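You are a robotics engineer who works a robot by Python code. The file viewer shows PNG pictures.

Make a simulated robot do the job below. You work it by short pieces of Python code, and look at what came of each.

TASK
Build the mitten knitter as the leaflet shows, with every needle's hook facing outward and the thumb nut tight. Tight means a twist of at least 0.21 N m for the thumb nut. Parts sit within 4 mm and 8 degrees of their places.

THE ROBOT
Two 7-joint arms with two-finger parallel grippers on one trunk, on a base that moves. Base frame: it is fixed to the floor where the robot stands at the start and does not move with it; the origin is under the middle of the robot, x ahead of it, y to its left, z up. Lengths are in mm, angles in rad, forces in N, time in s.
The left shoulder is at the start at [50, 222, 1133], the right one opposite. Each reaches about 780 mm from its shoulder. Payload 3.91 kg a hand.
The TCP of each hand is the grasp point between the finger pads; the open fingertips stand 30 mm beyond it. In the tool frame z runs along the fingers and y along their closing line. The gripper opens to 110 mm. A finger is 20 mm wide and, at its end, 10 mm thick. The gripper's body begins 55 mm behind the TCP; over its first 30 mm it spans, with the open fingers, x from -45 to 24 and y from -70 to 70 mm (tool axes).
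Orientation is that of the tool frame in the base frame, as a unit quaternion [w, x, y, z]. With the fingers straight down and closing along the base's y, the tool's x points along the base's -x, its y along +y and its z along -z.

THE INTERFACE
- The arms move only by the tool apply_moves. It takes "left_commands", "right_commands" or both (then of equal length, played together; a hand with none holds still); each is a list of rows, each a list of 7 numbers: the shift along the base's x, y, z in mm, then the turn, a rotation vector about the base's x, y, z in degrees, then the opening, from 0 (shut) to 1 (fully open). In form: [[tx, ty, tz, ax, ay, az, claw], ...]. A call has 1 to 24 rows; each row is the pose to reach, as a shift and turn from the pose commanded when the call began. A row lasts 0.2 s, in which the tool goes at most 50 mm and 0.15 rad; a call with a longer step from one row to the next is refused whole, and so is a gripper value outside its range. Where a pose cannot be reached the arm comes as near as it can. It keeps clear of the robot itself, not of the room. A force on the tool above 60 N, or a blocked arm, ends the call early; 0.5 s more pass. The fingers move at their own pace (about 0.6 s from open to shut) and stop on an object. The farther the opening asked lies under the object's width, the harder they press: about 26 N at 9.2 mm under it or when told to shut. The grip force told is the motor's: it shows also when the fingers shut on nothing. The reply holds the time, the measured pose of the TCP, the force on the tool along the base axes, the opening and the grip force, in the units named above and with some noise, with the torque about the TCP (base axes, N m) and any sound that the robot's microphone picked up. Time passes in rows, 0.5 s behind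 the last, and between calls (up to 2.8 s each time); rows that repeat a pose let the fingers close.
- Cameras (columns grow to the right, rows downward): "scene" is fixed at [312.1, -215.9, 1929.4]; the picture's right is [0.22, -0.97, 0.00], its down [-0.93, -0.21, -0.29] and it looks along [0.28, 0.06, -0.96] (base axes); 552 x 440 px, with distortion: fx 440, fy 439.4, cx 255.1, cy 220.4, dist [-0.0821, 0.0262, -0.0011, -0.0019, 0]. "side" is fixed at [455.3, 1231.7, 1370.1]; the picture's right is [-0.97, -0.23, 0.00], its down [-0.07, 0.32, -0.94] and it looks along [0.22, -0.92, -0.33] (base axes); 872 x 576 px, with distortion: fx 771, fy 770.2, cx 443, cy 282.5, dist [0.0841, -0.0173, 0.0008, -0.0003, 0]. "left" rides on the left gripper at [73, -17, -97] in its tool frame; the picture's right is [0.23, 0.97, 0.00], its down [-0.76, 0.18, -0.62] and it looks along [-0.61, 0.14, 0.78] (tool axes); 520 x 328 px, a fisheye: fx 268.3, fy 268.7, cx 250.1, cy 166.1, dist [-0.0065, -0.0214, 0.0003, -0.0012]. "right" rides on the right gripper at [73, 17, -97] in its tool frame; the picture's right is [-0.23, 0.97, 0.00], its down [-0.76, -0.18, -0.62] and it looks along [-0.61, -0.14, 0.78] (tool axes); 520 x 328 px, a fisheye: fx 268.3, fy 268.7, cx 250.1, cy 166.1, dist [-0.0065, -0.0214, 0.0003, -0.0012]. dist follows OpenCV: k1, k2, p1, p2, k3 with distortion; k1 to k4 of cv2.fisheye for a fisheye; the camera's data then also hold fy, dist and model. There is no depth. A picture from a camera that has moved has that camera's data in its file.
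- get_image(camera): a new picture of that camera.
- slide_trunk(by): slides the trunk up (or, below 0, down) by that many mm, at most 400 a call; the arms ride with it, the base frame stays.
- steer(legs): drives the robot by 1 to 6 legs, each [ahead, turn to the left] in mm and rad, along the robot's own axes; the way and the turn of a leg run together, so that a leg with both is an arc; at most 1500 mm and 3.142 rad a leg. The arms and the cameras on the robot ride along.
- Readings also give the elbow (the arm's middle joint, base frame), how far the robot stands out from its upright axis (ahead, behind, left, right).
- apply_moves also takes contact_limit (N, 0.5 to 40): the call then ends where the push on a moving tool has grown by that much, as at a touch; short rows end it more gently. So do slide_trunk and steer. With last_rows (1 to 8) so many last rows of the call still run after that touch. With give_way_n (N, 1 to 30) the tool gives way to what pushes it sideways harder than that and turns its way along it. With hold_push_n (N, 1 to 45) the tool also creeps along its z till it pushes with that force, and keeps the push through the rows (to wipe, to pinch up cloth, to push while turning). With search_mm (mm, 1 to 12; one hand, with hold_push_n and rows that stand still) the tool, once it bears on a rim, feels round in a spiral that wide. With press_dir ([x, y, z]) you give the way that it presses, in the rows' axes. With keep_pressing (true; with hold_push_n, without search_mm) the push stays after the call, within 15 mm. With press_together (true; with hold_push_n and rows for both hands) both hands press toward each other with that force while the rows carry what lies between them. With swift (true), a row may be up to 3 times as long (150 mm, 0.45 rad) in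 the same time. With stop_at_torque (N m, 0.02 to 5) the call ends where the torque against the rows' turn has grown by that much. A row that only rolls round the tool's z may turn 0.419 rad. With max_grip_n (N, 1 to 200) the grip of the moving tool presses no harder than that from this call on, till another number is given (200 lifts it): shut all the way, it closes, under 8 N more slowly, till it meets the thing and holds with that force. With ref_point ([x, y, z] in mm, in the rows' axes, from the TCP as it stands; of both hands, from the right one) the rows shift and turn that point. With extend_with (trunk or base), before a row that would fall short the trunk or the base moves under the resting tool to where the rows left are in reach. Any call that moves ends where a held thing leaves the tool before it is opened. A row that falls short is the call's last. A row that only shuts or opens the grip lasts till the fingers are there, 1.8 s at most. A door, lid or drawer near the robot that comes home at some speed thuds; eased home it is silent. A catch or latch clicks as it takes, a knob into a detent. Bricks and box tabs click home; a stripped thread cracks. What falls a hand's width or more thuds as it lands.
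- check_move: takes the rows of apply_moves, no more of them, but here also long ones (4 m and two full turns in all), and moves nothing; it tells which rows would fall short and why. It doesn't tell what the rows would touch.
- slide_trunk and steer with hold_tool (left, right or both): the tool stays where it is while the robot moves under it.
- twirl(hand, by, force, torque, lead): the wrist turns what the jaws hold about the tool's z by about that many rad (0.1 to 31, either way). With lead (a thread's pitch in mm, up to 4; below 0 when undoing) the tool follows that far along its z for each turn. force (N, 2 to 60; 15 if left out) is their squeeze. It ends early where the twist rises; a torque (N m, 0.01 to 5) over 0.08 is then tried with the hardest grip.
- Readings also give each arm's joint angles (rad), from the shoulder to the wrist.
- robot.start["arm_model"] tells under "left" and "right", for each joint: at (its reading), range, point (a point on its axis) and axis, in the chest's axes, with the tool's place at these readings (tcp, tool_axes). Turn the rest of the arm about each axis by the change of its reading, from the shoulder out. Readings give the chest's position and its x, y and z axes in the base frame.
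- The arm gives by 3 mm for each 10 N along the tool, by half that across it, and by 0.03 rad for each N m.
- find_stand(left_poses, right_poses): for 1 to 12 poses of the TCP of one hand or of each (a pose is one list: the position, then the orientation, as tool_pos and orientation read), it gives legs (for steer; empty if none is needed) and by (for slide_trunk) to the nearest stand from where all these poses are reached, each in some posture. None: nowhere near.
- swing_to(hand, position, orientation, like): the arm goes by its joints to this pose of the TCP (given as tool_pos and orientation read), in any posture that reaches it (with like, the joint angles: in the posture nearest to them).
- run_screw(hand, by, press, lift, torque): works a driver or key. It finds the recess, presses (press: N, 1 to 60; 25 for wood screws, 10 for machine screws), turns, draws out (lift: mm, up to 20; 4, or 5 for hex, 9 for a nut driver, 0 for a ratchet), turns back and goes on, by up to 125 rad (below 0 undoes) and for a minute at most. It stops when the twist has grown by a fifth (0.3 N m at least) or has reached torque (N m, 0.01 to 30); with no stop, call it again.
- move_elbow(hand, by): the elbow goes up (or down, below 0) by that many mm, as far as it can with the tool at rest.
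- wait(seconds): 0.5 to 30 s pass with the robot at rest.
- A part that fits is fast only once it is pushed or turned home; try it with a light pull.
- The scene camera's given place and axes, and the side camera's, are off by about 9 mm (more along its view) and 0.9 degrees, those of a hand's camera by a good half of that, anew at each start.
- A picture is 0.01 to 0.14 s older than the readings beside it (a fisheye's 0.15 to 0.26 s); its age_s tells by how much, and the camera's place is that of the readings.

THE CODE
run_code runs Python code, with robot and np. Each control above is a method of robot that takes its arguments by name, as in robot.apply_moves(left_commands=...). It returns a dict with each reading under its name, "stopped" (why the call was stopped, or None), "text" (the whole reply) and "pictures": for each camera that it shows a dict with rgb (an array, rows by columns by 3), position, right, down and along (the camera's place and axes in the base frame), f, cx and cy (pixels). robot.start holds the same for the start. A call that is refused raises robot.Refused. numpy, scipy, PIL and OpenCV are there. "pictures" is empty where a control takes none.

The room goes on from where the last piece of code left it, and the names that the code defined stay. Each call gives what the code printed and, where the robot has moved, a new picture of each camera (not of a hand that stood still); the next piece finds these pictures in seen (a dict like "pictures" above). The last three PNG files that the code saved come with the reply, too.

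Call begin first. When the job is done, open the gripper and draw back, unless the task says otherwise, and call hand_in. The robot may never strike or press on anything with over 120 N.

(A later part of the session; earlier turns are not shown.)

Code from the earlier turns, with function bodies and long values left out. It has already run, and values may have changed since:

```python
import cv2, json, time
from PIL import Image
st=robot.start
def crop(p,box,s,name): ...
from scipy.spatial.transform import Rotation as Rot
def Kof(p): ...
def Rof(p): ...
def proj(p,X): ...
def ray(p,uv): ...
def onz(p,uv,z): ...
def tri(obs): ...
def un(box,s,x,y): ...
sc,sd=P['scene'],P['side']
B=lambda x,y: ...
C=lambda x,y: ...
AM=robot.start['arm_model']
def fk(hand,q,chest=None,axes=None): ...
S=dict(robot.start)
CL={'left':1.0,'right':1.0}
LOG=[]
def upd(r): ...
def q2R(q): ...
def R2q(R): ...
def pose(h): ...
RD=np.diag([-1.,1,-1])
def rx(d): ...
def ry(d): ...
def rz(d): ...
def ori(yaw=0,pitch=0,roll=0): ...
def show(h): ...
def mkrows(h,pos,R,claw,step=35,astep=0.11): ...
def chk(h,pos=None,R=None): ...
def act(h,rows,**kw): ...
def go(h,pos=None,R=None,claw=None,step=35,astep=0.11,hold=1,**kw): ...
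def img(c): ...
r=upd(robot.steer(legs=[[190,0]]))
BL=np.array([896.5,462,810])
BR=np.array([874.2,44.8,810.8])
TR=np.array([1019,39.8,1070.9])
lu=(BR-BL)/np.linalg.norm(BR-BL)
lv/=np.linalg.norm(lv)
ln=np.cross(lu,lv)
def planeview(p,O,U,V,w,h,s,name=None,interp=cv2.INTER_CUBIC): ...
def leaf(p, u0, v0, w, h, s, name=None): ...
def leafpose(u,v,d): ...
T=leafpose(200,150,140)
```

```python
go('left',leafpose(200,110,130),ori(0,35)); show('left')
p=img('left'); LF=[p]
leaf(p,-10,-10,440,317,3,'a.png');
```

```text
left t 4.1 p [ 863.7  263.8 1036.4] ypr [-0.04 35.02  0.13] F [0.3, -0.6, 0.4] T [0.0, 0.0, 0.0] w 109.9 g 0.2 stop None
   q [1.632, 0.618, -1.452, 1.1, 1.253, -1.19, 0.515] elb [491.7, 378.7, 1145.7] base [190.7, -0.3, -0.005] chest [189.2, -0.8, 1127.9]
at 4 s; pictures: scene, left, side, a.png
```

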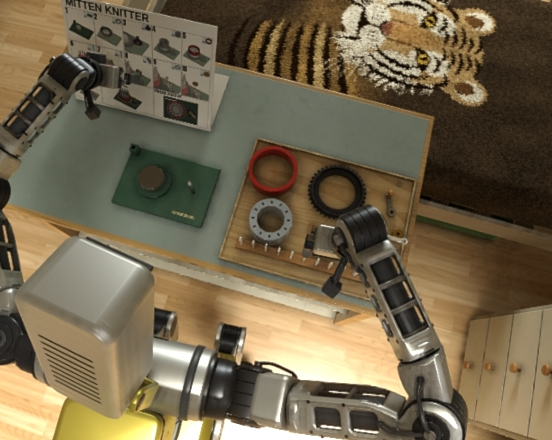

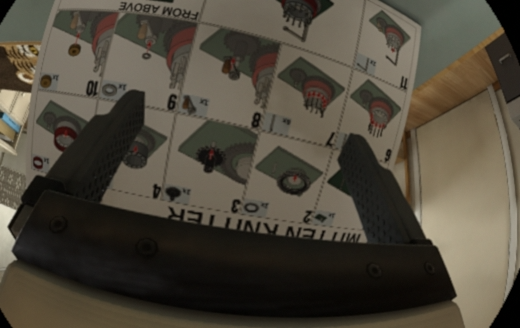

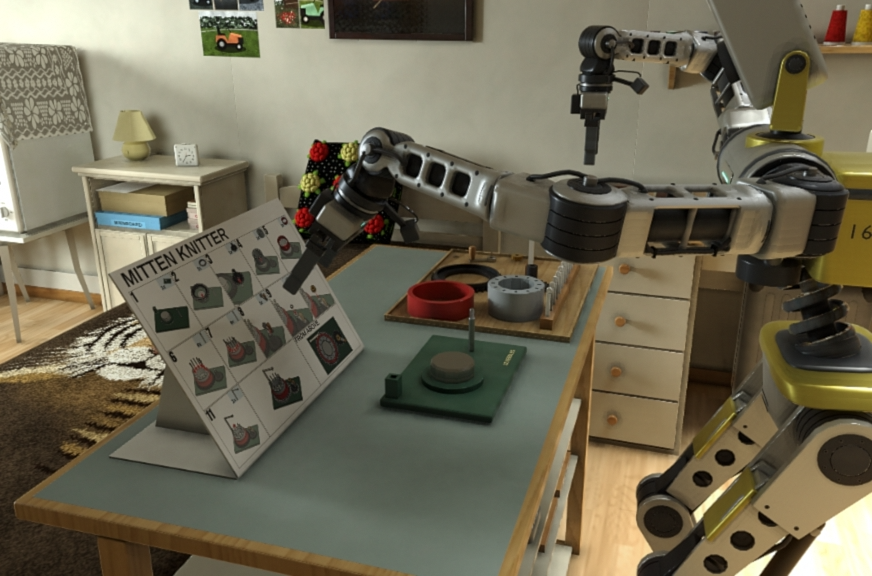

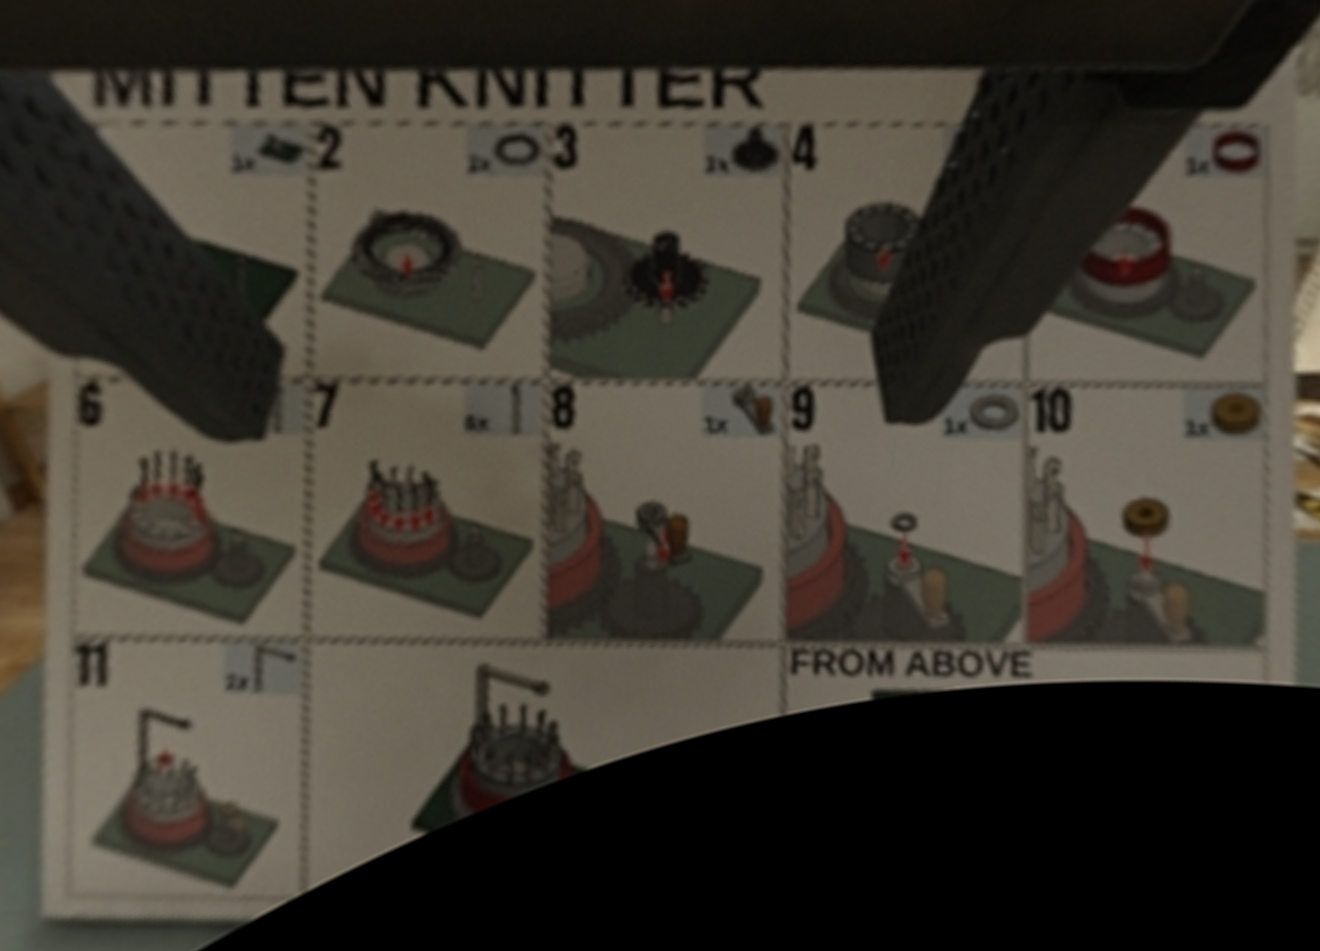

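```python
def avgimg(c,n=3):
    ps=[img(c) for i in range(n)]
    p=dict(ps[-1]); p['rgb']=np.mean([q['rgb'].astype(np.float32) for q in ps],0).round().astype(np.uint8)
    p['position']=np.mean([q['position'] for q in ps],0)
    for k in('right','down','along'): p[k]=np.mean([q[k] for q in ps],0)
    if c in('left','right'): p['tool']=pose(c)
    return p
def bright(im,g=1.0,sh=0.0,sig=3):
    f=im.astype(np.float32)
    if sh: f=f+sh*(f-cv2.GaussianBlur(f,(0,0),sig))
    return (255*np.clip(f*g/255,0,1)**0.8).astype(np.uint8)
def sv(im,name): Image.fromarray(im).save(name)
for i,(u,v) in enumerate([(325,245),(165,245),(50,245)]):
    T=leafpose(u-5,v-30,62); c=chk('left',T,ori(0,45)); print(T,c)
    if 'every' not in c: continue
    go('left',T,ori(0,45)); p=avgimg('left'); LF.append(p)
    sv(bright(leaf(p,u-75,v-65,150,120,7),1.5,0.8,5),'abc'[i]+'.png')
show('left')
```

```text
[865.18 143.41 912.42] every row is in reach
[873.72 303.18 912.11] every row is in reach
[879.86 418.02 911.89] every row is in reach
left t 8.5 p [879.9 417.3 911.7] ypr [-0.12 44.82  0.3 ] F [-0.8, 0.5, -0.1] T [-0.01, -0.01, 0.04] w 109.9 g 0.1 stop None
   q [1.356, 0.789, -1.449, 0.869, 1.382, -0.67, 0.127] elb [458.1, 418.5, 1080.3] base [190.7, -0.3, -0.005] chest [189.1, 0.6, 1126.5]
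at 8 s; pictures: scene, left, side, a.png, b.png, c.png
```

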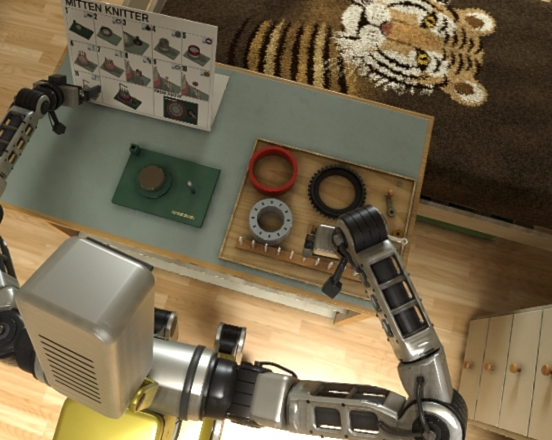

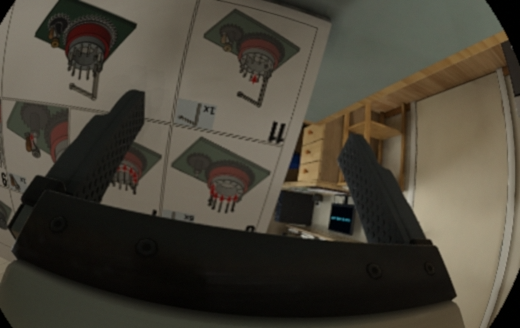

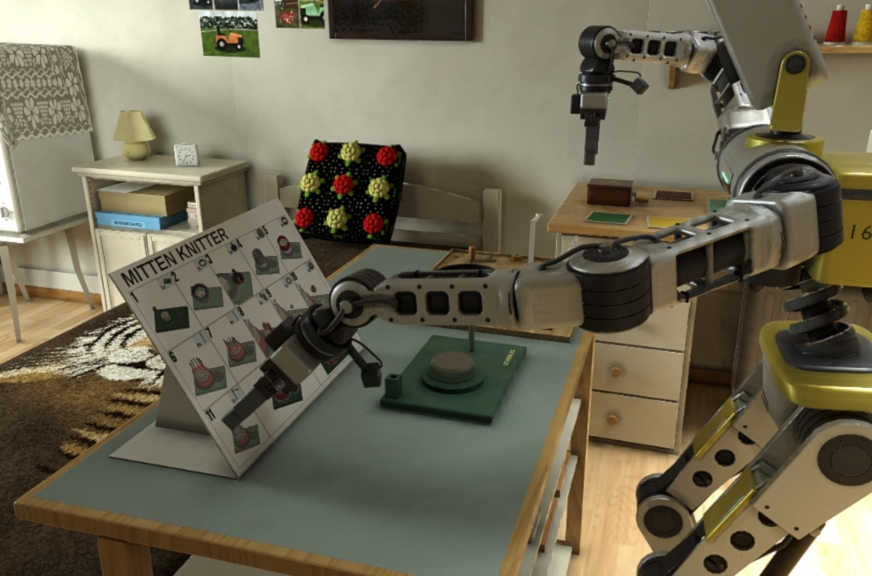

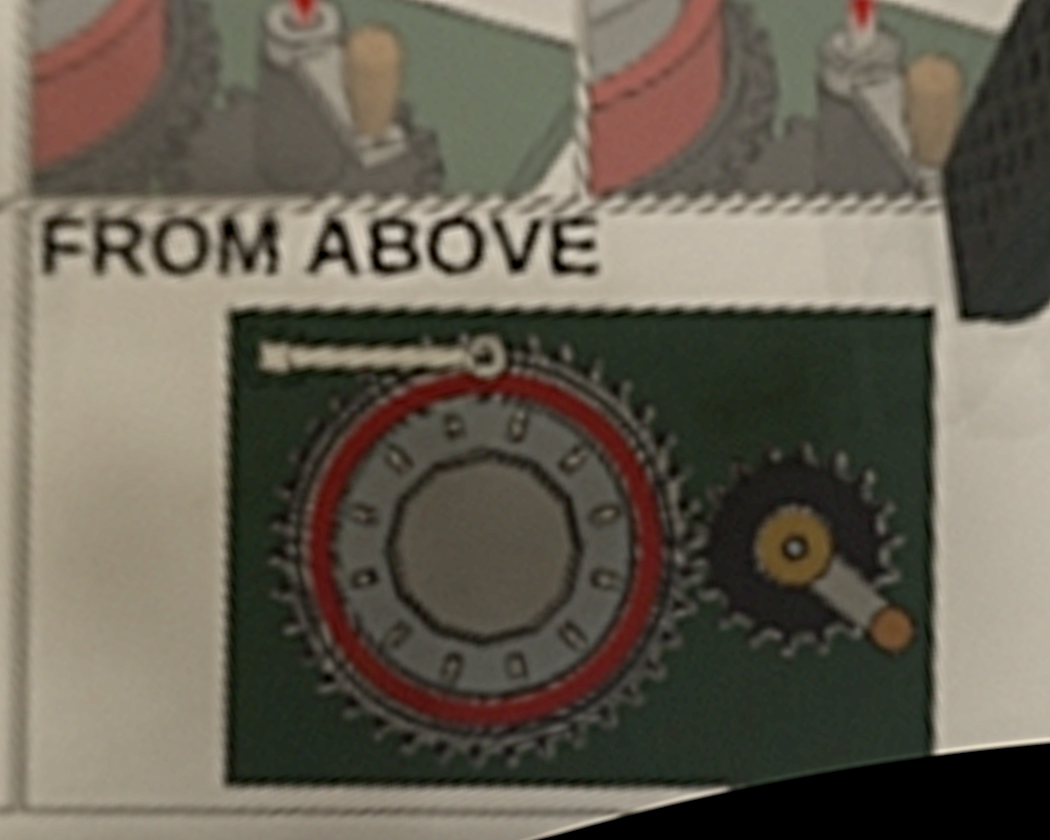

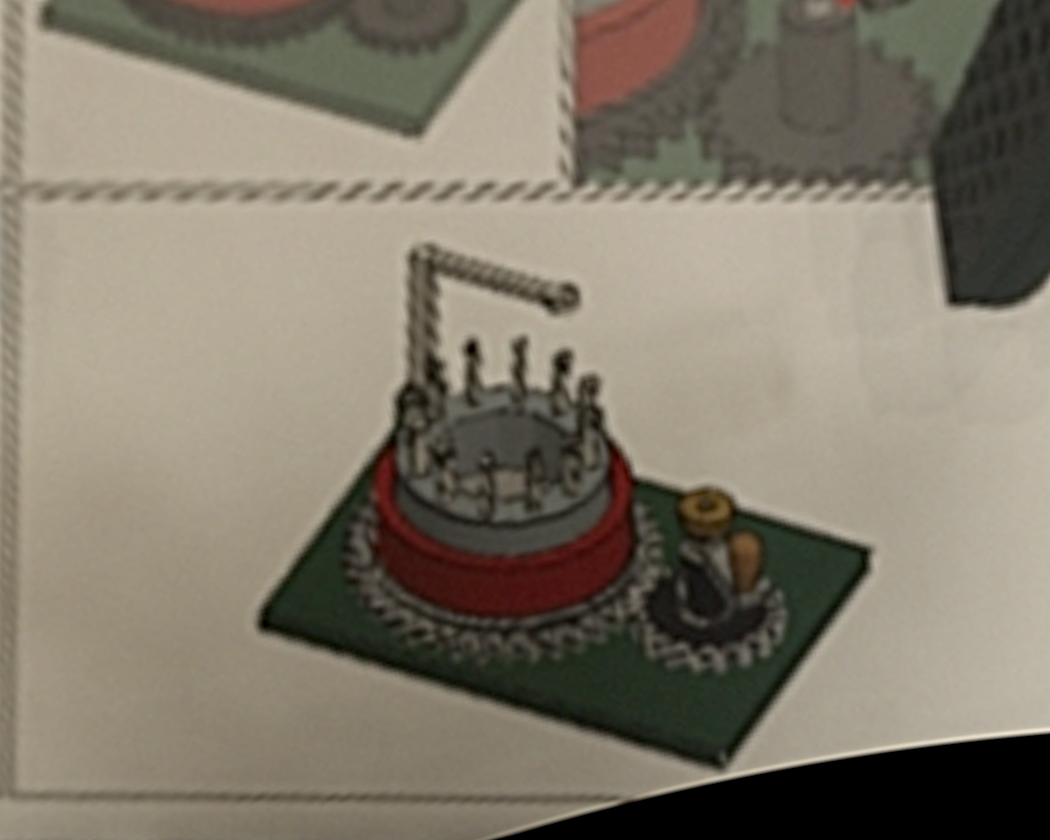

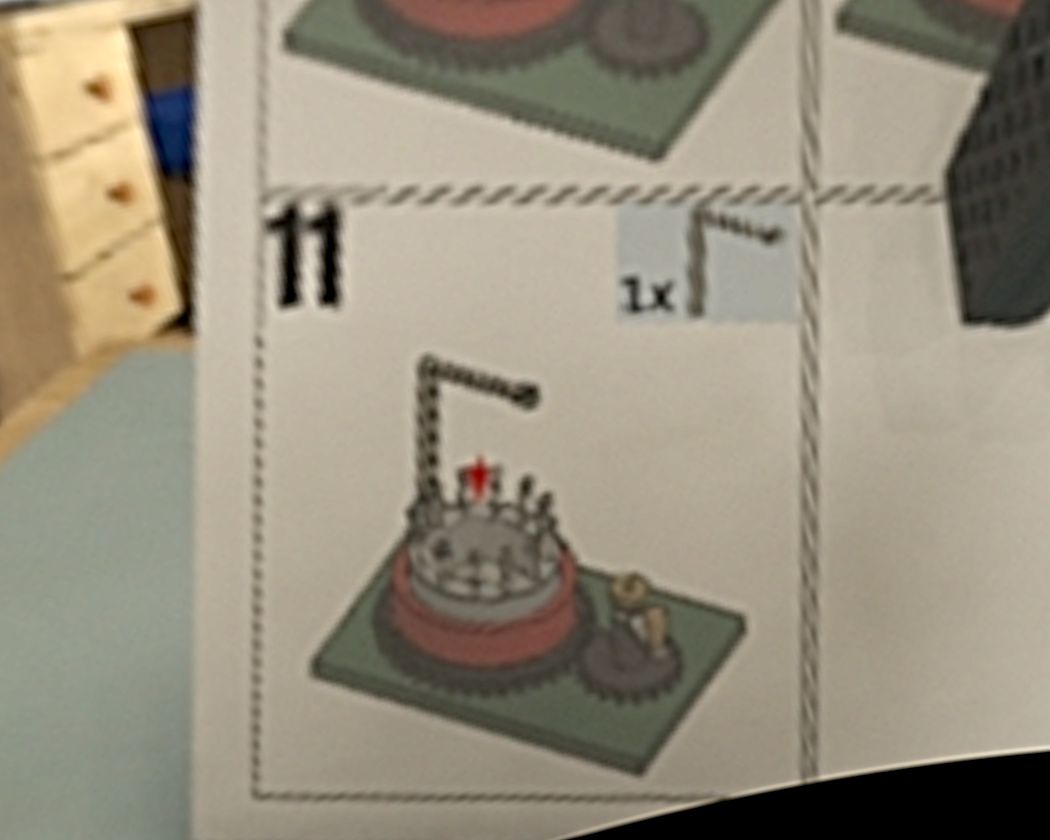

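```python
for i,(u,v) in enumerate([(85,160),(210,160),(335,160)]):
    T=leafpose(u-5,v-30,60); c=chk('left',T,ori(0,45)); print(T,c)
    if 'every' not in c: continue
    go('left',T,ori(0,45)); p=avgimg('left'); LF.append(p)
    sv(bright(leaf(p,u-85,v-55,170,110,7),1.5,0.8,5),'abc'[i]+'.png')
show('left')
```

```text
[921.04 380.91 985.25] every row is in reach
[914.37 256.09 985.48] every row is in reach
[907.7  131.27 985.72] every row is in reach
left t 12.2 p [906.9 131.2 986.5] ypr [ 0.21 44.92 -0.21] F [0.0, 0.0, 0.6] T [-0.04, 0.01, 0.0] w 109.9 g 0.0 stop None
   q [1.571, 0.286, -1.606, 0.925, 1.044, -0.944, 0.833] elb [532.3, 285.3, 1125.0] base [190.7, -0.3, -0.005] chest [188.8, -1.2, 1129.7]
at 12 s; pictures: scene, left, side, a.png, b.png, c.png
```

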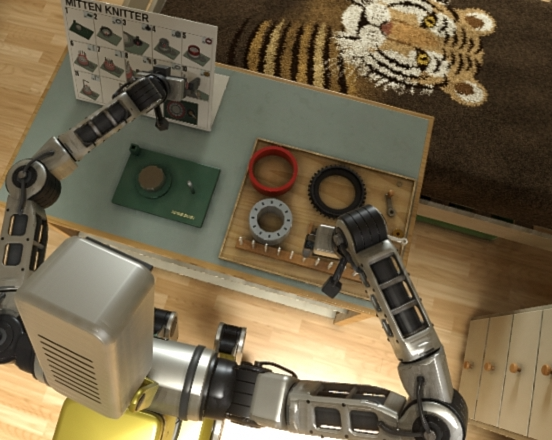

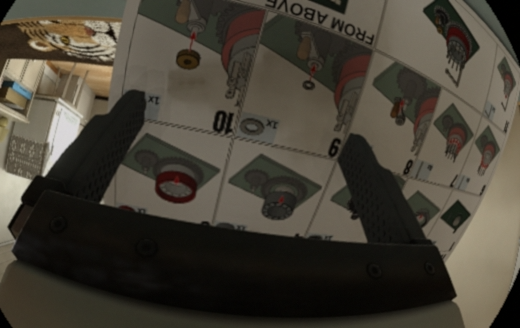

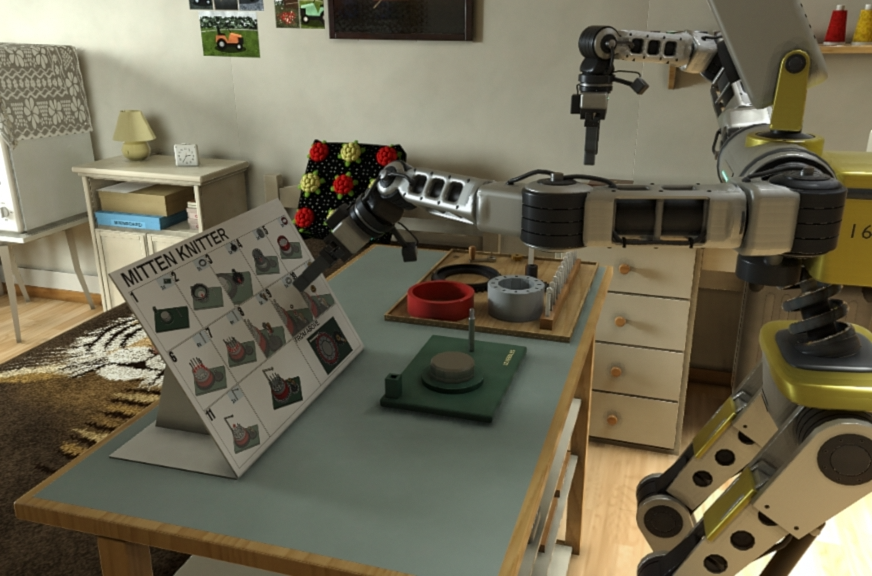

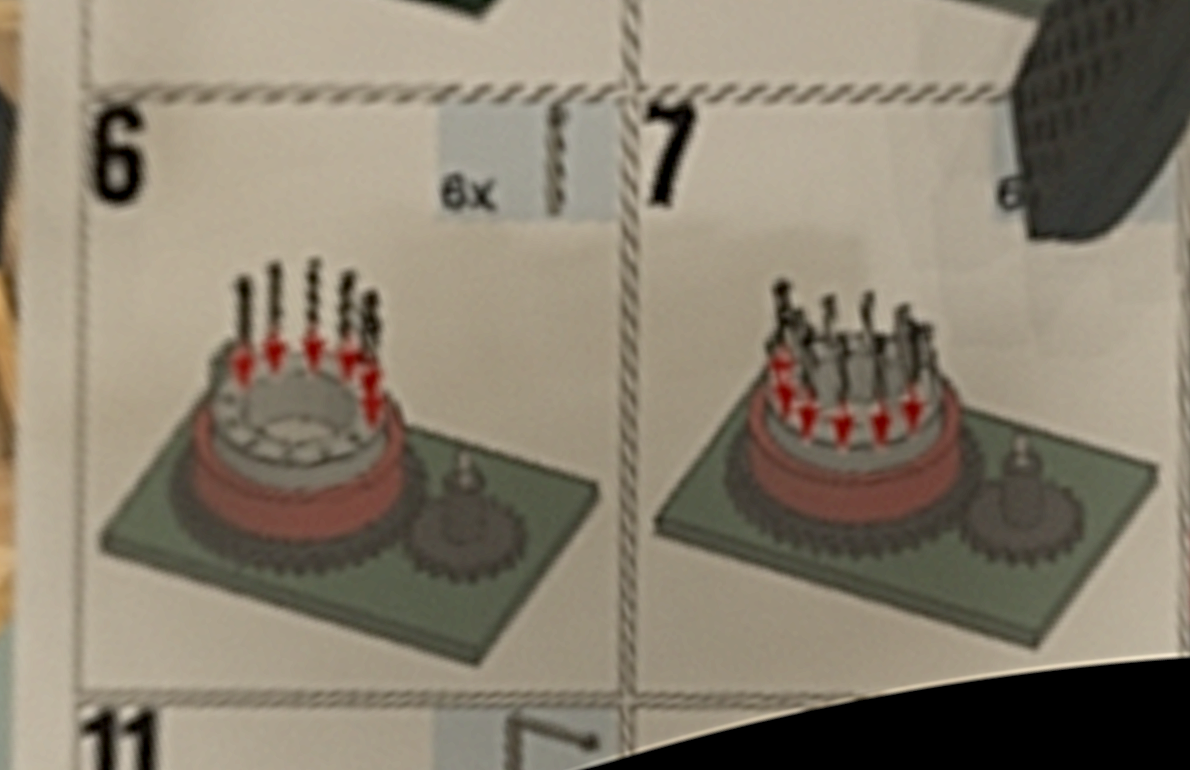

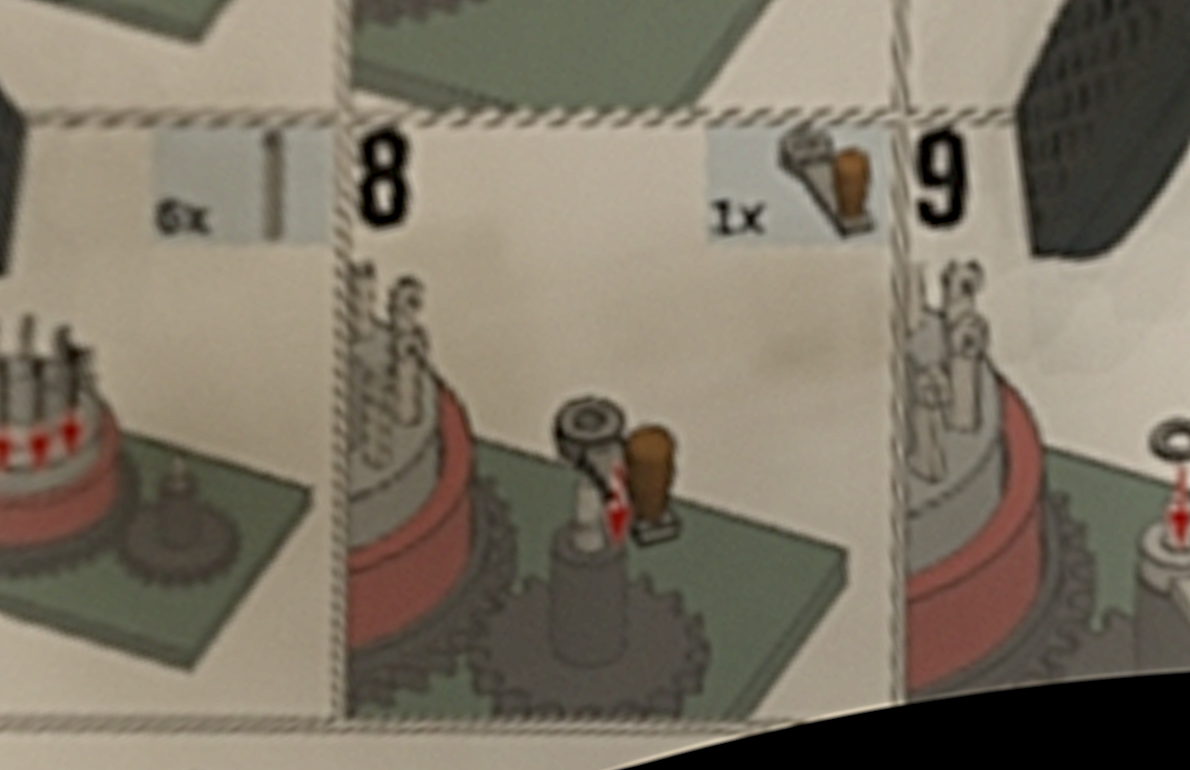

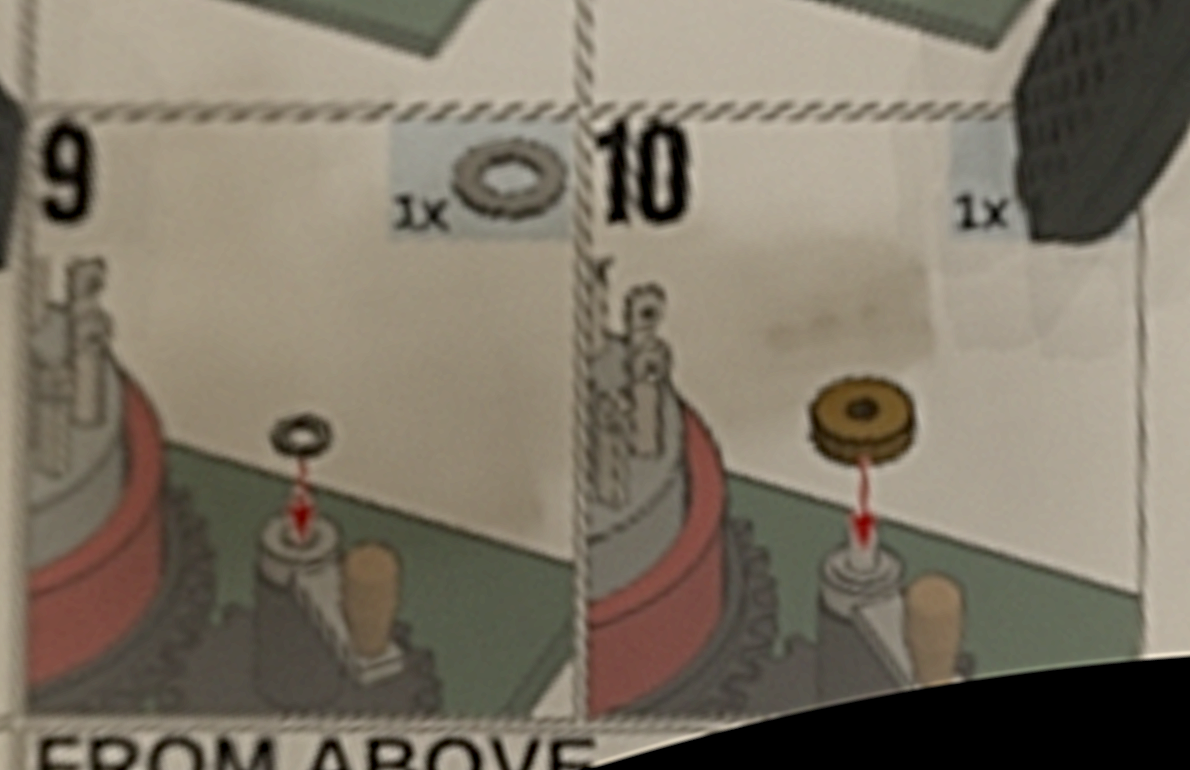

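```python
for i,(u,v) in enumerate([(335,75),(210,75),(85,75)]):
    T=leafpose(u-5,v-30,62); c=chk('left',T,ori(0,50)); print(T,c)
    if 'every' not in c: continue
    go('left',T,ori(0,50)); p=avgimg('left'); LF.append(p)
    sv(bright(leaf(p,u-85,v-55,170,110,7),1.5,0.8,5),'abc'[i]+'.png')
show('left')
```

```text
[ 947.26  129.3  1060.96] every row is in reach
[ 953.93  254.12 1060.72] every row is in reach
[ 960.61  378.94 1060.48] left hand would fall short: row 3, 4 (row 3: the arm is stretched; short by 6.0 mm and 0.0 rad; no clear posture reaches the last pose from here; it does with the base 100.0 mm ahead and 0.0 to the left; with extend_with the robot looks for a place from which the rows are in reach)
left t 14.8 p [ 953.9  252.9 1061.4] ypr [ 0.24 50.31 -0.24] F [-0.3, 0.2, 0.1] T [0.01, -0.02, 0.01] w 109.9 g 0.1 stop None
   q [1.611, 0.354, -1.417, 0.609, 1.201, -0.852, 0.337] elb [526.8, 307.2, 1146.7] base [190.7, -0.3, -0.005] chest [189.7, 1.0, 1133.8]
at 15 s; pictures: scene, left, side, a.png, b.png
```

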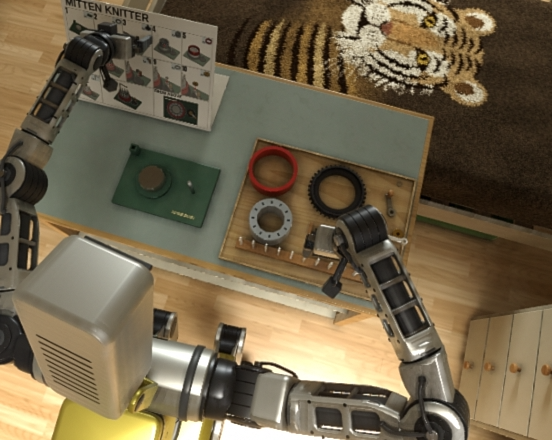

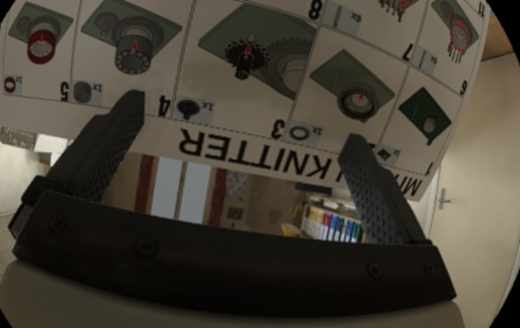

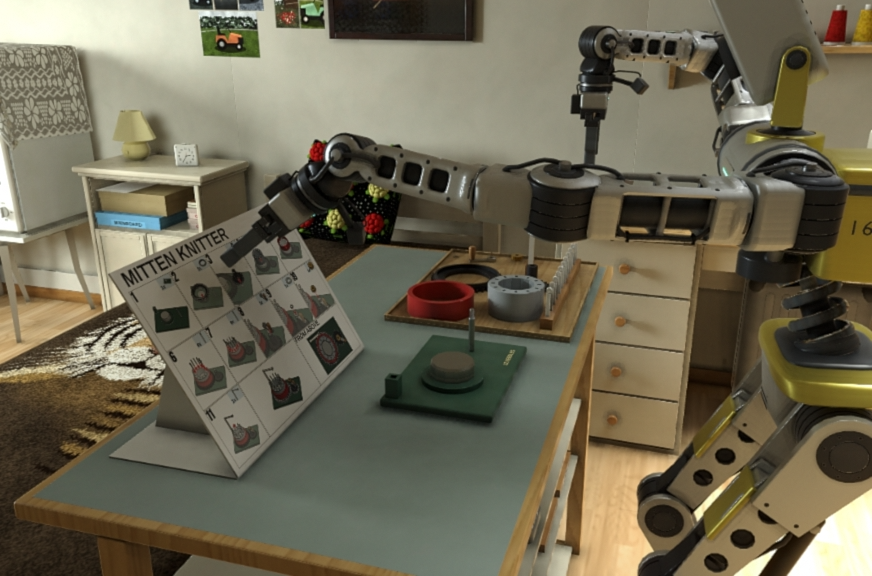

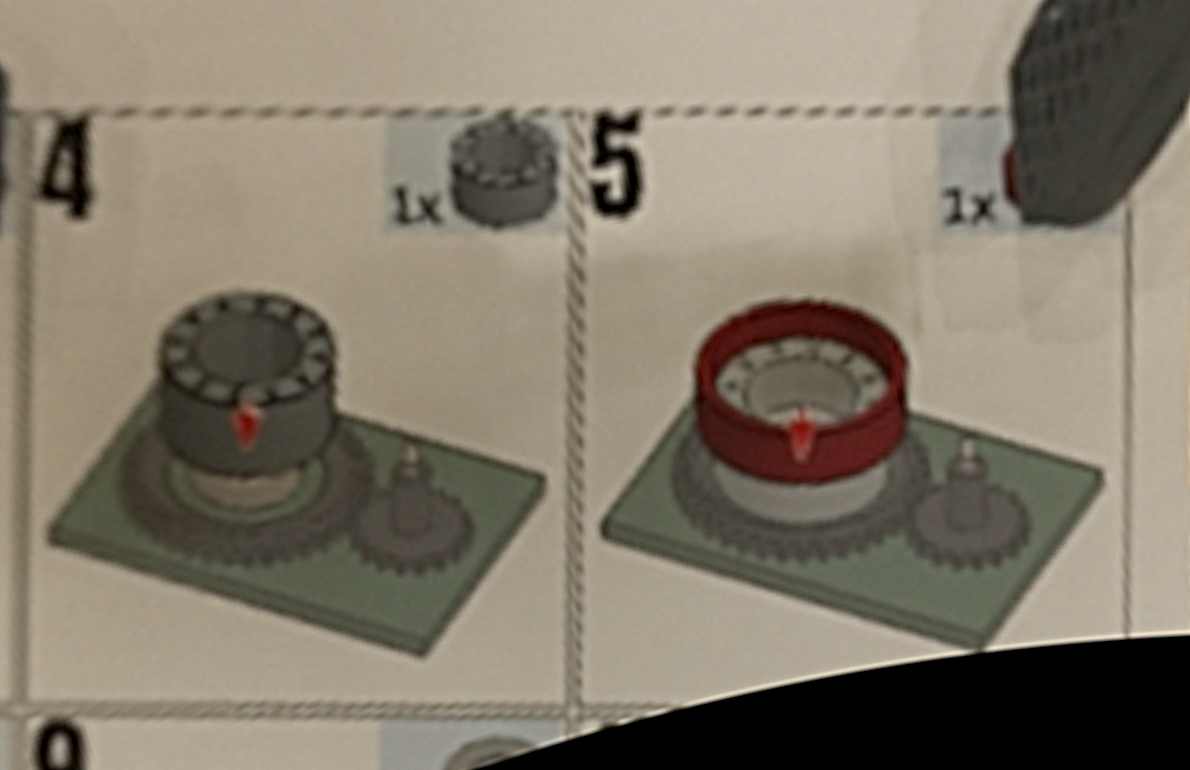

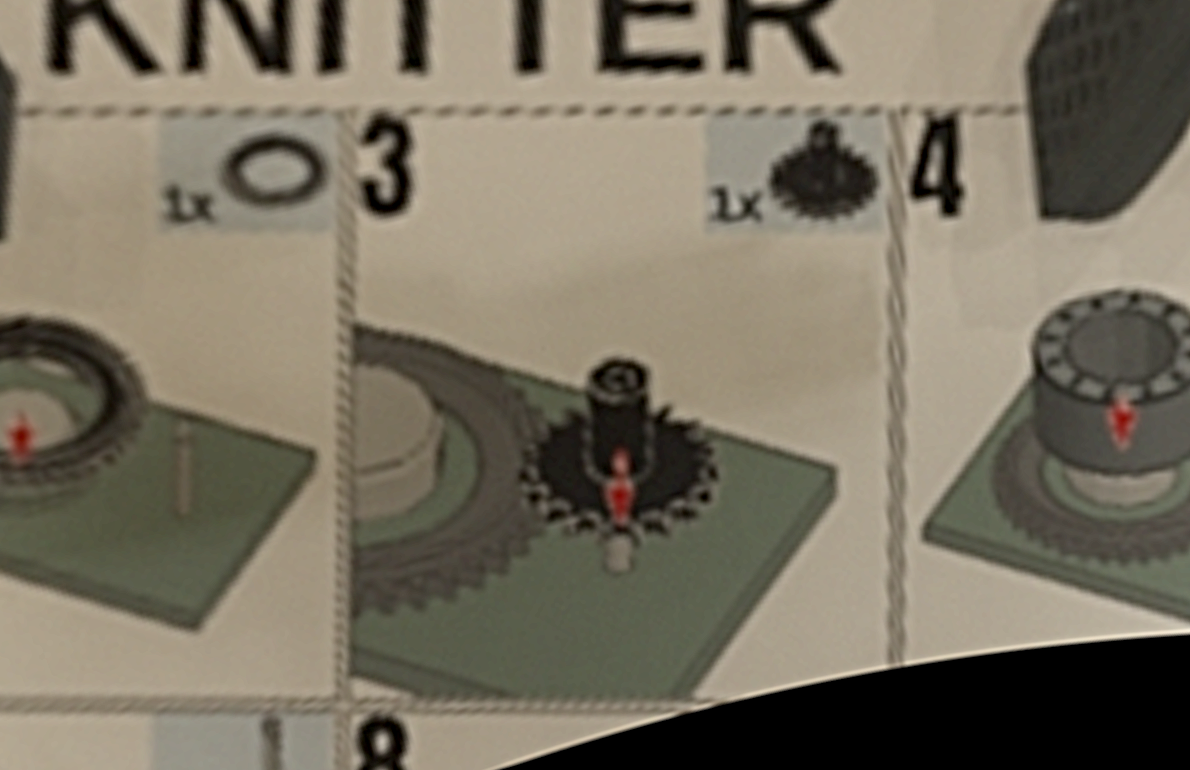

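```python
go('left',leafpose(200,130,150),ori(0,35)); show('left')
for h in('left','right'):
    A=[];Bq=[];Cc=[]
    for i in range(12):
        p=img(h); t,R=pose(h)
        A.append(np.r_[t,np.degrees(Rot.from_matrix(R@ori(0,35 if h=='left' else 0).T).as_rotvec())])
        Bq.append(np.r_[R.T@(p['position']-t),(Rof(p)@R).ravel()*100])
        Cc.append(np.r_[p['position'],Rof(p)[2]*57.3,S['time_s']])
    print(np.array(A)); print(np.mean(Bq,0),np.std(Bq,0)); print(np.array(Cc))
print(robot.get_image(camera='left')['text'])
```

```text
left t 16.2 p [ 835.7  265.2 1028.9] ypr [-0.14 34.91 -0.32] F [0.4, 0.0, 0.6] T [-0.01, 0.01, 0.01] w 109.9 g 0.0 stop None
   q [1.627, 0.724, -1.48, 1.288, 1.244, -1.19, 0.606] elb [472.7, 403.6, 1147.3] base [190.7, -0.3, -0.005] chest [188.7, -0.9, 1130.8]
[[ 835.7   265.2  1028.9    -0.26    0.09   -0.32]
 [ 835.7   265.2  1028.9    -0.26    0.09   -0.32]
 [ 835.7   265.2  1028.9    -0.26    0.09   -0.32]
 [ 835.7   265.2  1028.9    -0.26    0.09   -0.32]
 [ 835.7   265.2  1028.9    -0.26    0.09   -0.32]
 [ 835.7   265.2  1028.9    -0.26    0.09   -0.32]
 [ 835.7   265.2  1028.9    -0.26    0.09   -0.32]
 [ 835.7   265.2  1028.9    -0.26    0.09   -0.32]
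 [ 835.7   265.2  1028.9    -0.26    0.09   -0.32]
 [ 835.7   265.2  1028.9    -0.26    0.09   -0.32]
 [ 835.7   265.2  1028.9    -0.26    0.09   -0.32]
 [ 835.7   265.2  1028.9    -0.26    0.09   -0.32]]
[ 73.51 -16.22 -97.2   22.51  97.43   0.14 -76.16  17.68 -62.35 -60.78  13.93  78.18] [0. 0. 0. 0. 0. 0. 0. 0. 0. 0. 0. 0.]
[[ 719.7   249.8  1066.6    54.24    7.6   -16.84   16.2 ]
 [ 719.7   249.8  1066.6    54.24    7.6   -16.84   16.2 ]
 [ 719.7   249.8  1066.6    54.24    7.6   -16.84   16.2 ]
 [ 719.7   249.8  1066.6    54.24    7.6   -16.84   16.2 ]
 [ 719.7   249.8  1066.6    54.24    7.6   -16.84   16.2 ]
 [ 719.7   249.8  1066.6    54.24    7.6   -16.84   16.2 ]
 [ 719.7   249.8  1066.6    54.24    7.6   -16.84   16.2 ]
 [ 719.7   249.8  1066.6    54.24    7.6   -16.84   16.2 ]
 [ 719.7   249.8  1066.6    54.24    7.6   -16.84   16.2 ]
 [ 719.7   249.8  1066.6    54.24    7.6   -16.84   16.2 ]
 [ 719.7   249.8  1066.6    54.24    7.6   -16.84   16.2 ]
 [ 719.7   249.8  1066.6    54.24    7.6   -16.84   16.2 ]]
[[ 517.5  -331.1  1117.7     0.      0.     -0.11]
 [ 517.5  -331.1  1117.7     0.      0.     -0.11]
 [ 517.5  -331.1  1117.7     0.      0.     -0.11]
 [ 517.5  -331.1  1117.7     0.      0.     -0.11]
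 [ 517.5  -331.1  1117.7     0.      0.     -0.11]
 [ 517.5  -331.1  1117.7     0.      0.     -0.11]
 [ 517.5  -331.1  1117.7     0.      0.     -0.11]
 [ 517.5  -331.1  1117.7     0.      0.     -0.11]
 [ 517.5  -331.1  1117.7     0.      0.     -0.11]
 [ 517.5  -331.1  1117.7     0.      0.     -0.11]
 [ 517.5  -331.1  1117.7     0.      0.     -0.11]
 [ 517.5  -331.1  1117.7     0.      0.     -0.11]]
[ 74.33  17.15 -97.4  -22.76  97.37  -0.02 -76.08 -17.8  -62.41 -60.78 -14.19  78.13] [0. 0. 0. 0. 0. 0. 0. 0. 0. 0. 0. 0.]
[[ 443.2  -313.8  1215.1    34.81   -8.2   -44.77   16.2 ]
 [ 443.2  -313.8  1215.1    34.81   -8.2   -44.77   16.2 ]
 [ 443.2  -313.8  1215.1    34.81   -8.2   -44.77   16.2 ]
 [ 443.2  -313.8  1215.1    34.81   -8.2   -44.77   16.2 ]
 [ 443.2  -313.8  1215.1    34.81   -8.2   -44.77   16.2 ]
 [ 443.2  -313.8  1215.1    34.81   -8.2   -44.77   16.2 ]
 [ 443.2  -313.8  1215.1    34.81   -8.2   -44.77   16.2 ]
 [ 443.2  -313.8  1215.1    34.81   -8.2   -44.77   16.2 ]
 [ 443.2  -313.8  1215.1    34.81   -8.2   -44.77   16.2 ]
 [ 443.2  -313.8  1215.1    34.81   -8.2   -44.77   16.2 ]
 [ 443.2  -313.8  1215.1    34.81   -8.2   -44.77   16.2 ]
 [ 443.2  -313.8  1215.1    34.81   -8.2   -44.77   16.2 ]]
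taken
at 16 s; pictures: scene, left, side
```

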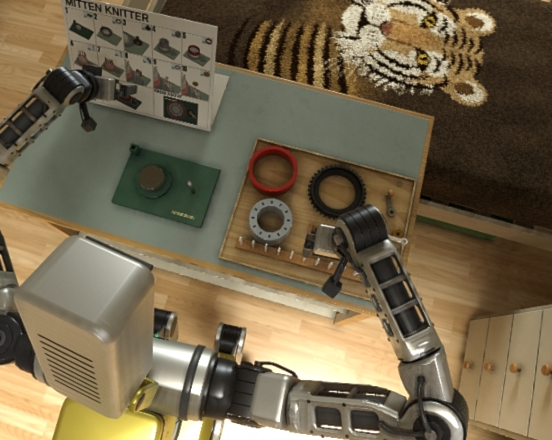

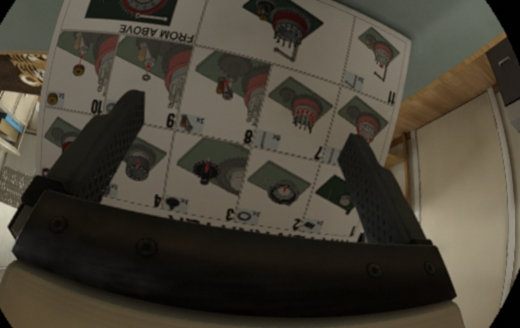

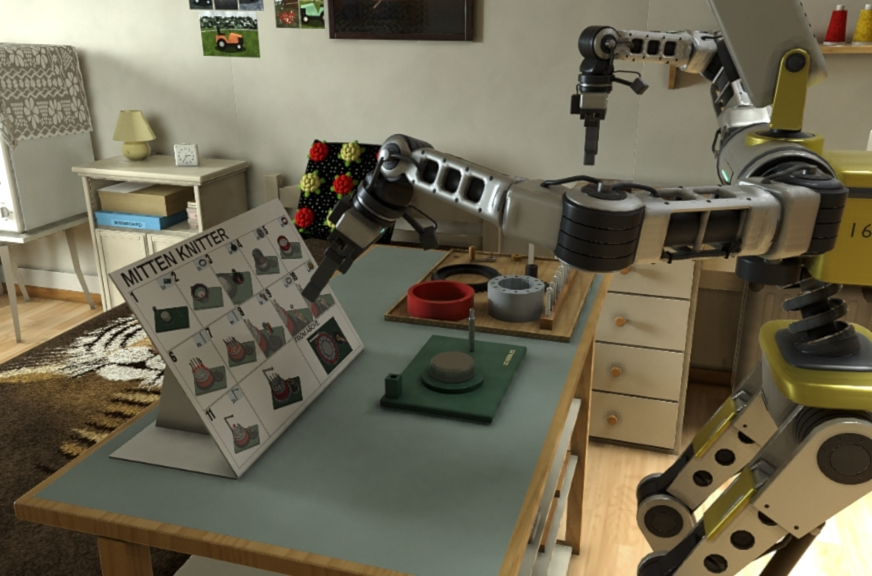

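```python
a=img('left')['rgb'].astype(float); b=img('left')['rgb'].astype(float); print('img diff',(a-b).std())
A=[];Cc=[];F=[]
for i in range(10):
    r=upd(robot.wait(seconds=0.5)); p=img('left'); t,R=pose('left')
    A.append(np.r_[t,np.degrees(Rot.from_matrix(R@ori(0,35).T).as_rotvec()),pose('right')[0],S['chest position']])
    Cc.append(np.r_[p['position'],Rof(p)[2]*57.3,S['time_s'],R.T@(p['position']-t)]); F.append(S['left_wrist_force']+S['left_torque'])
print(np.array(A));print(np.array(Cc));print(np.array(F)); print(r['text'])
```

```text
img diff 1.4266114087108204
[[ 835.6   265.2  1029.     -0.22    0.09   -0.43  517.6  -331.1  1117.7   188.9    -0.8  1130.8 ]
 [ 835.6   265.3  1029.1    -0.22   -0.02   -0.43  517.7  -331.1  1117.7   188.9    -0.8  1130.8 ]
 [ 835.6   265.4  1029.     -0.22   -0.02   -0.43  517.7  -331.1  1117.7   188.9    -0.8  1130.8 ]
 [ 835.6   265.3  1029.     -0.22    0.09   -0.43  517.6  -331.1  1117.7   188.9    -0.8  1130.8 ]
 [ 835.6   265.3  1029.     -0.33   -0.02   -0.47  517.7  -331.1  1117.7   188.9    -0.8  1130.8 ]
 [ 835.6   265.3  1029.     -0.26    0.2    -0.32  517.7  -331.1  1117.7   188.9    -0.8  1130.8 ]
 [ 835.6   265.3  1029.     -0.22    0.09   -0.43  517.7  -331.1  1117.7   188.9    -0.8  1130.8 ]
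 [ 835.6   265.3  1029.     -0.22    0.09   -0.43  517.6  -331.1  1117.7   188.9    -0.8  1130.8 ]
 [ 835.6   265.3  1029.     -0.22    0.09   -0.43  517.7  -331.1  1117.7   188.9    -0.8  1130.8 ]
 [ 835.6   265.3  1029.     -0.22    0.09   -0.43  517.7  -331.1  1117.7   188.9    -0.8  1130.8 ]]
[[ 719.6   249.8  1066.7    54.24    7.59  -16.86   16.7    73.48  -16.42  -97.19]
 [ 719.6   249.9  1066.7    54.24    7.59  -16.84   17.2    73.35  -16.42  -97.24]
 [ 719.6   249.9  1066.7    54.24    7.6   -16.85   17.7    73.3   -16.52  -97.33]
 [ 719.6   249.9  1066.7    54.24    7.6   -16.85   18.2    73.48  -16.42  -97.19]
 [ 719.6   249.9  1066.7    54.24    7.59  -16.85   18.7    73.31  -16.56  -97.29]
 [ 719.6   249.8  1066.7    54.24    7.59  -16.85   19.2    73.7   -16.32  -97.05]
 [ 719.6   249.9  1066.7    54.24    7.59  -16.85   19.7    73.48  -16.42  -97.19]
 [ 719.6   249.9  1066.7    54.24    7.59  -16.85   20.2    73.48  -16.42  -97.19]
 [ 719.6   249.9  1066.7    54.24    7.59  -16.85   20.8    73.48  -16.42  -97.19]
 [ 719.6   249.9  1066.7    54.24    7.59  -16.85   21.3    73.48  -16.42  -97.19]]
[[-0.5   0.2   0.3   0.    0.04  0.04]
 [-1.   -1.    0.8   0.01  0.01  0.01]
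 [ 0.2   0.1   0.7   0.01 -0.02  0.01]
 [ 0.7   0.3   0.5   0.02  0.04  0.  ]
 [-0.1   0.4  -0.7   0.   -0.01  0.02]
 [ 0.2   0.5  -0.4   0.02 -0.02 -0.01]
 [ 0.   -0.4  -0.7   0.02  0.01  0.03]
 [-0.5   0.4  -0.9   0.   -0.01 -0.01]
 [ 0.3   0.   -0.1  -0.01 -0.01  0.  ]
 [ 1.1  -1.3  -0.4   0.02 -0.01  0.03]]
time_s: 21.3
left_tool_pos: [835.6, 265.3, 1029.0]
left_orientation: [0.3, 0.003, 0.954, -0.003]
left_wrist_force: [1.1, -1.3, -0.4]
left_mean force: [-0.12, -0.14, 0.22]
left_torque: [0.02, -0.01, 0.03]
left_gripper_width: 109.9
left_gripper_force: 0.0
left_joint angles: [1.628, 0.724, -1.48, 1.29, 1.244, -1.19, 0.606]
left_elbow: [472.7, 403.6, 1147.3]
right_tool_pos: [517.7, -331.1, 1117.7]
right_orientation: [0.0, 0.001, 1.0, 0.0]
right_wrist_force: [0.1, -1.0, -0.9]
right_mean force: [-0.29, -0.31, -0.24]
right_torque: [0.01, -0.04, 0.02]
right_gripper_width: 110.1
right_gripper_force: 0.0
right_joint angles: [-0.124, 2.044, 0.497, 2.014, -0.995, 1.66, -2.522]
right_elbow: [273.8, -482.4, 1269.9]
trunk travel left (down, up): [-376.0, 106.0]
robot x, y, heading: [190.7, -0.3, -0.005]
stands out: [672.0, 293.0, 468.0, 556.0]
chest position: [188.9, -0.8, 1130.8]
chest axes: [[1.0, -0.0019, 0.0], [0.0019, 1.0, 0.0], [0.0, 0.0, 1.0]]
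at 21 s; pictures: scene, side
```

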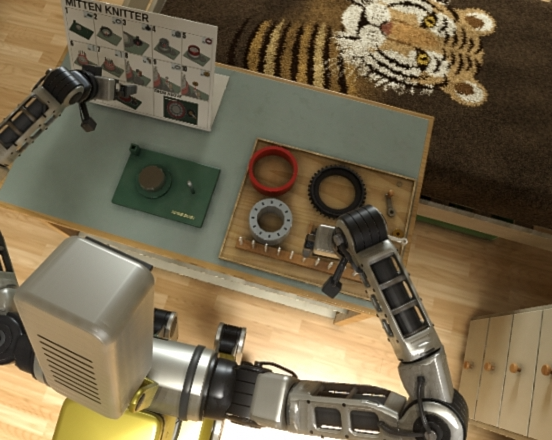

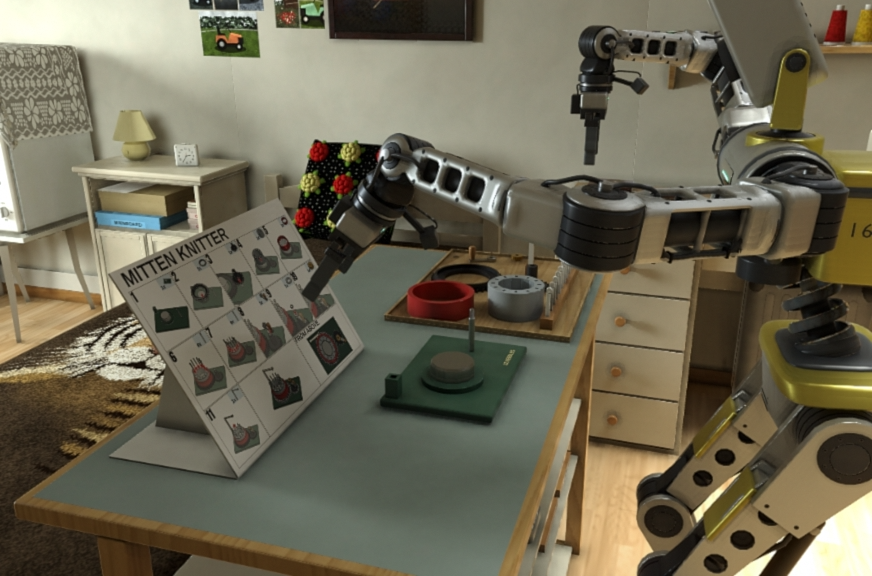

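```python
def snap(h,n=3):
    upd(robot.wait(seconds=0.5)); p=avgimg(h,n); p['q']=list(S[h+'_joint angles']); p['w']=S[h+'_gripper_width']; return p
LC=[snap('left')]
views=[(leafpose(200,150,130),ori(35,30)),(leafpose(150,150,140),ori(35,50)),(leafpose(220,150,130),ori(-35,30)),(leafpose(260,150,130),ori(-30,55)),
       (leafpose(200,170,130),ori(0,10)),(leafpose(200,170,130),ori(0,30,25)),(leafpose(200,170,130),ori(0,30,-25)),(leafpose(200,130,150),ori(0,60))]
for T,R in views:
    c=chk('left',T,R)
    if 'every' not in c: print(T,c); continue
    go('left',T,R); LC.append(snap('left')); show('left')
sv(np.vstack([np.hstack([p['rgb'] for p in (LC+LC)[i:i+3]]) for i in(0,3,6)]),'a.png')
for p in LF+LC:
    if 'tool' in p: t,R=p['tool']; print(R.T@(p['position']-t))
```

```text
left t 23.9 p [ 842.6  264.4 1001.9] ypr [35.01 29.78  0.08] F [-0.1, 0.1, -0.2] T [0.01, 0.0, 0.02] w 109.9 g 0.0 stop None
   q [1.616, 0.49, -1.524, 1.038, 1.093, -1.445, 1.175] elb [511.1, 342.5, 1143.8] base [190.7, -0.3, -0.005] chest [188.9, -0.8, 1130.8]
left t 25.8 p [ 838.1  317.5 1006.9] ypr [35.03 50.26 -0.1 ] F [0.5, -0.2, 0.2] T [0.0, -0.01, 0.0] w 109.9 g 0.0 stop None
   q [1.616, 0.696, -1.649, 1.372, 0.752, -1.325, 1.417] elb [478.9, 399.1, 1140.1] base [190.7, -0.3, -0.005] chest [188.9, -0.8, 1130.6]
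left t 29.4 p [ 842.8  244.5 1001.1] ypr [-34.99  30.11   0.13] F [-0.6, 0.5, 0.5] T [0.01, 0.01, -0.04] w 109.9 g 0.1 stop None
   q [1.574, 0.637, -1.445, 1.005, 1.634, -1.173, -0.264] elb [490.6, 381.2, 1135.7] base [190.7, -0.3, -0.005] chest [188.9, 0.2, 1132.4]
left t 31.3 p [ 841.9  202.7 1001.9] ypr [-29.5   54.8   -0.51] F [0.8, -0.1, 0.1] T [0.02, 0.0, 0.0] w 109.9 g 0.1 stop None
   q [1.431, 0.815, -1.428, 1.407, 1.389, -0.642, 0.105] elb [456.0, 424.9, 1106.7] base [190.7, -0.3, -0.005] chest [188.5, -0.5, 1135.6]
left t 34.0 p [834.4 266.6 985.3] ypr [-0.45  9.87 -0.08] F [-0.8, 0.4, 0.1] T [0.0, 0.01, 0.03] w 109.9 g 0.0 stop None
   q [1.641, 0.419, -1.562, 0.686, 1.539, -1.477, 0.262] elb [518.4, 322.8, 1149.8] base [190.7, -0.3, -0.005] chest [188.4, -0.2, 1131.7]
left t 36.5 p [832.9 265.9 986.6] ypr [ 0.21 30.33 24.85] F [-0.2, 0.5, 0.8] T [0.01, 0.01, -0.02] w 109.9 g 0.1 stop None
   q [1.709, 0.494, -1.813, 1.178, 1.077, -1.381, 0.894] elb [510.8, 347.9, 1164.7] base [190.7, -0.3, -0.005] chest [188.4, -0.2, 1131.6]
left t 39.1 p [834.7 265.6 983.7] ypr [ -0.28  30.2  -24.69] F [-0.4, -0.6, 0.0] T [-0.01, -0.04, -0.04] w 109.9 g 0.0 stop None
   q [1.499, 0.764, -1.422, 1.077, 1.787, -1.033, 0.108] elb [469.7, 415.2, 1115.8] base [190.7, -0.3, -0.005] chest [189.2, 0.6, 1131.2]
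left t 41.5 p [ 835.5  264.7 1028.5] ypr [ 0.56 59.84 -0.06] F [0.1, -0.9, 0.3] T [-0.02, 0.02, 0.02] w 109.9 g 0.0 stop None
   q [1.553, 0.89, -1.576, 1.616, 0.688, -0.86, 1.084] elb [445.5, 438.7, 1131.3] base [190.7, -0.3, -0.005] chest [188.8, -0.2, 1133.2]
[ 70.91 -14.94 -96.78]
[ 72.34 -16.59 -96.65]
[ 73.26 -16.05 -96.98]
[ 70.8  -16.17 -97.75]
[ 72.75 -18.14 -97.14]
[ 71.31 -17.42 -95.91]
[ 74.06 -15.57 -97.4 ]
[ 74.12 -16.6  -96.92]
[ 73.48 -16.42 -97.19]
[ 71.36 -16.75 -96.29]
[ 72.38 -17.25 -97.04]
[ 72.55 -15.83 -98.28]
[ 71.85 -14.69 -97.38]
[ 72.37 -15.82 -96.72]
[ 72.61 -17.17 -95.76]
[ 72.09 -16.39 -97.1 ]
[ 72.62 -15.62 -97.11]
at 41 s; pictures: scene, left, side, a.png
```

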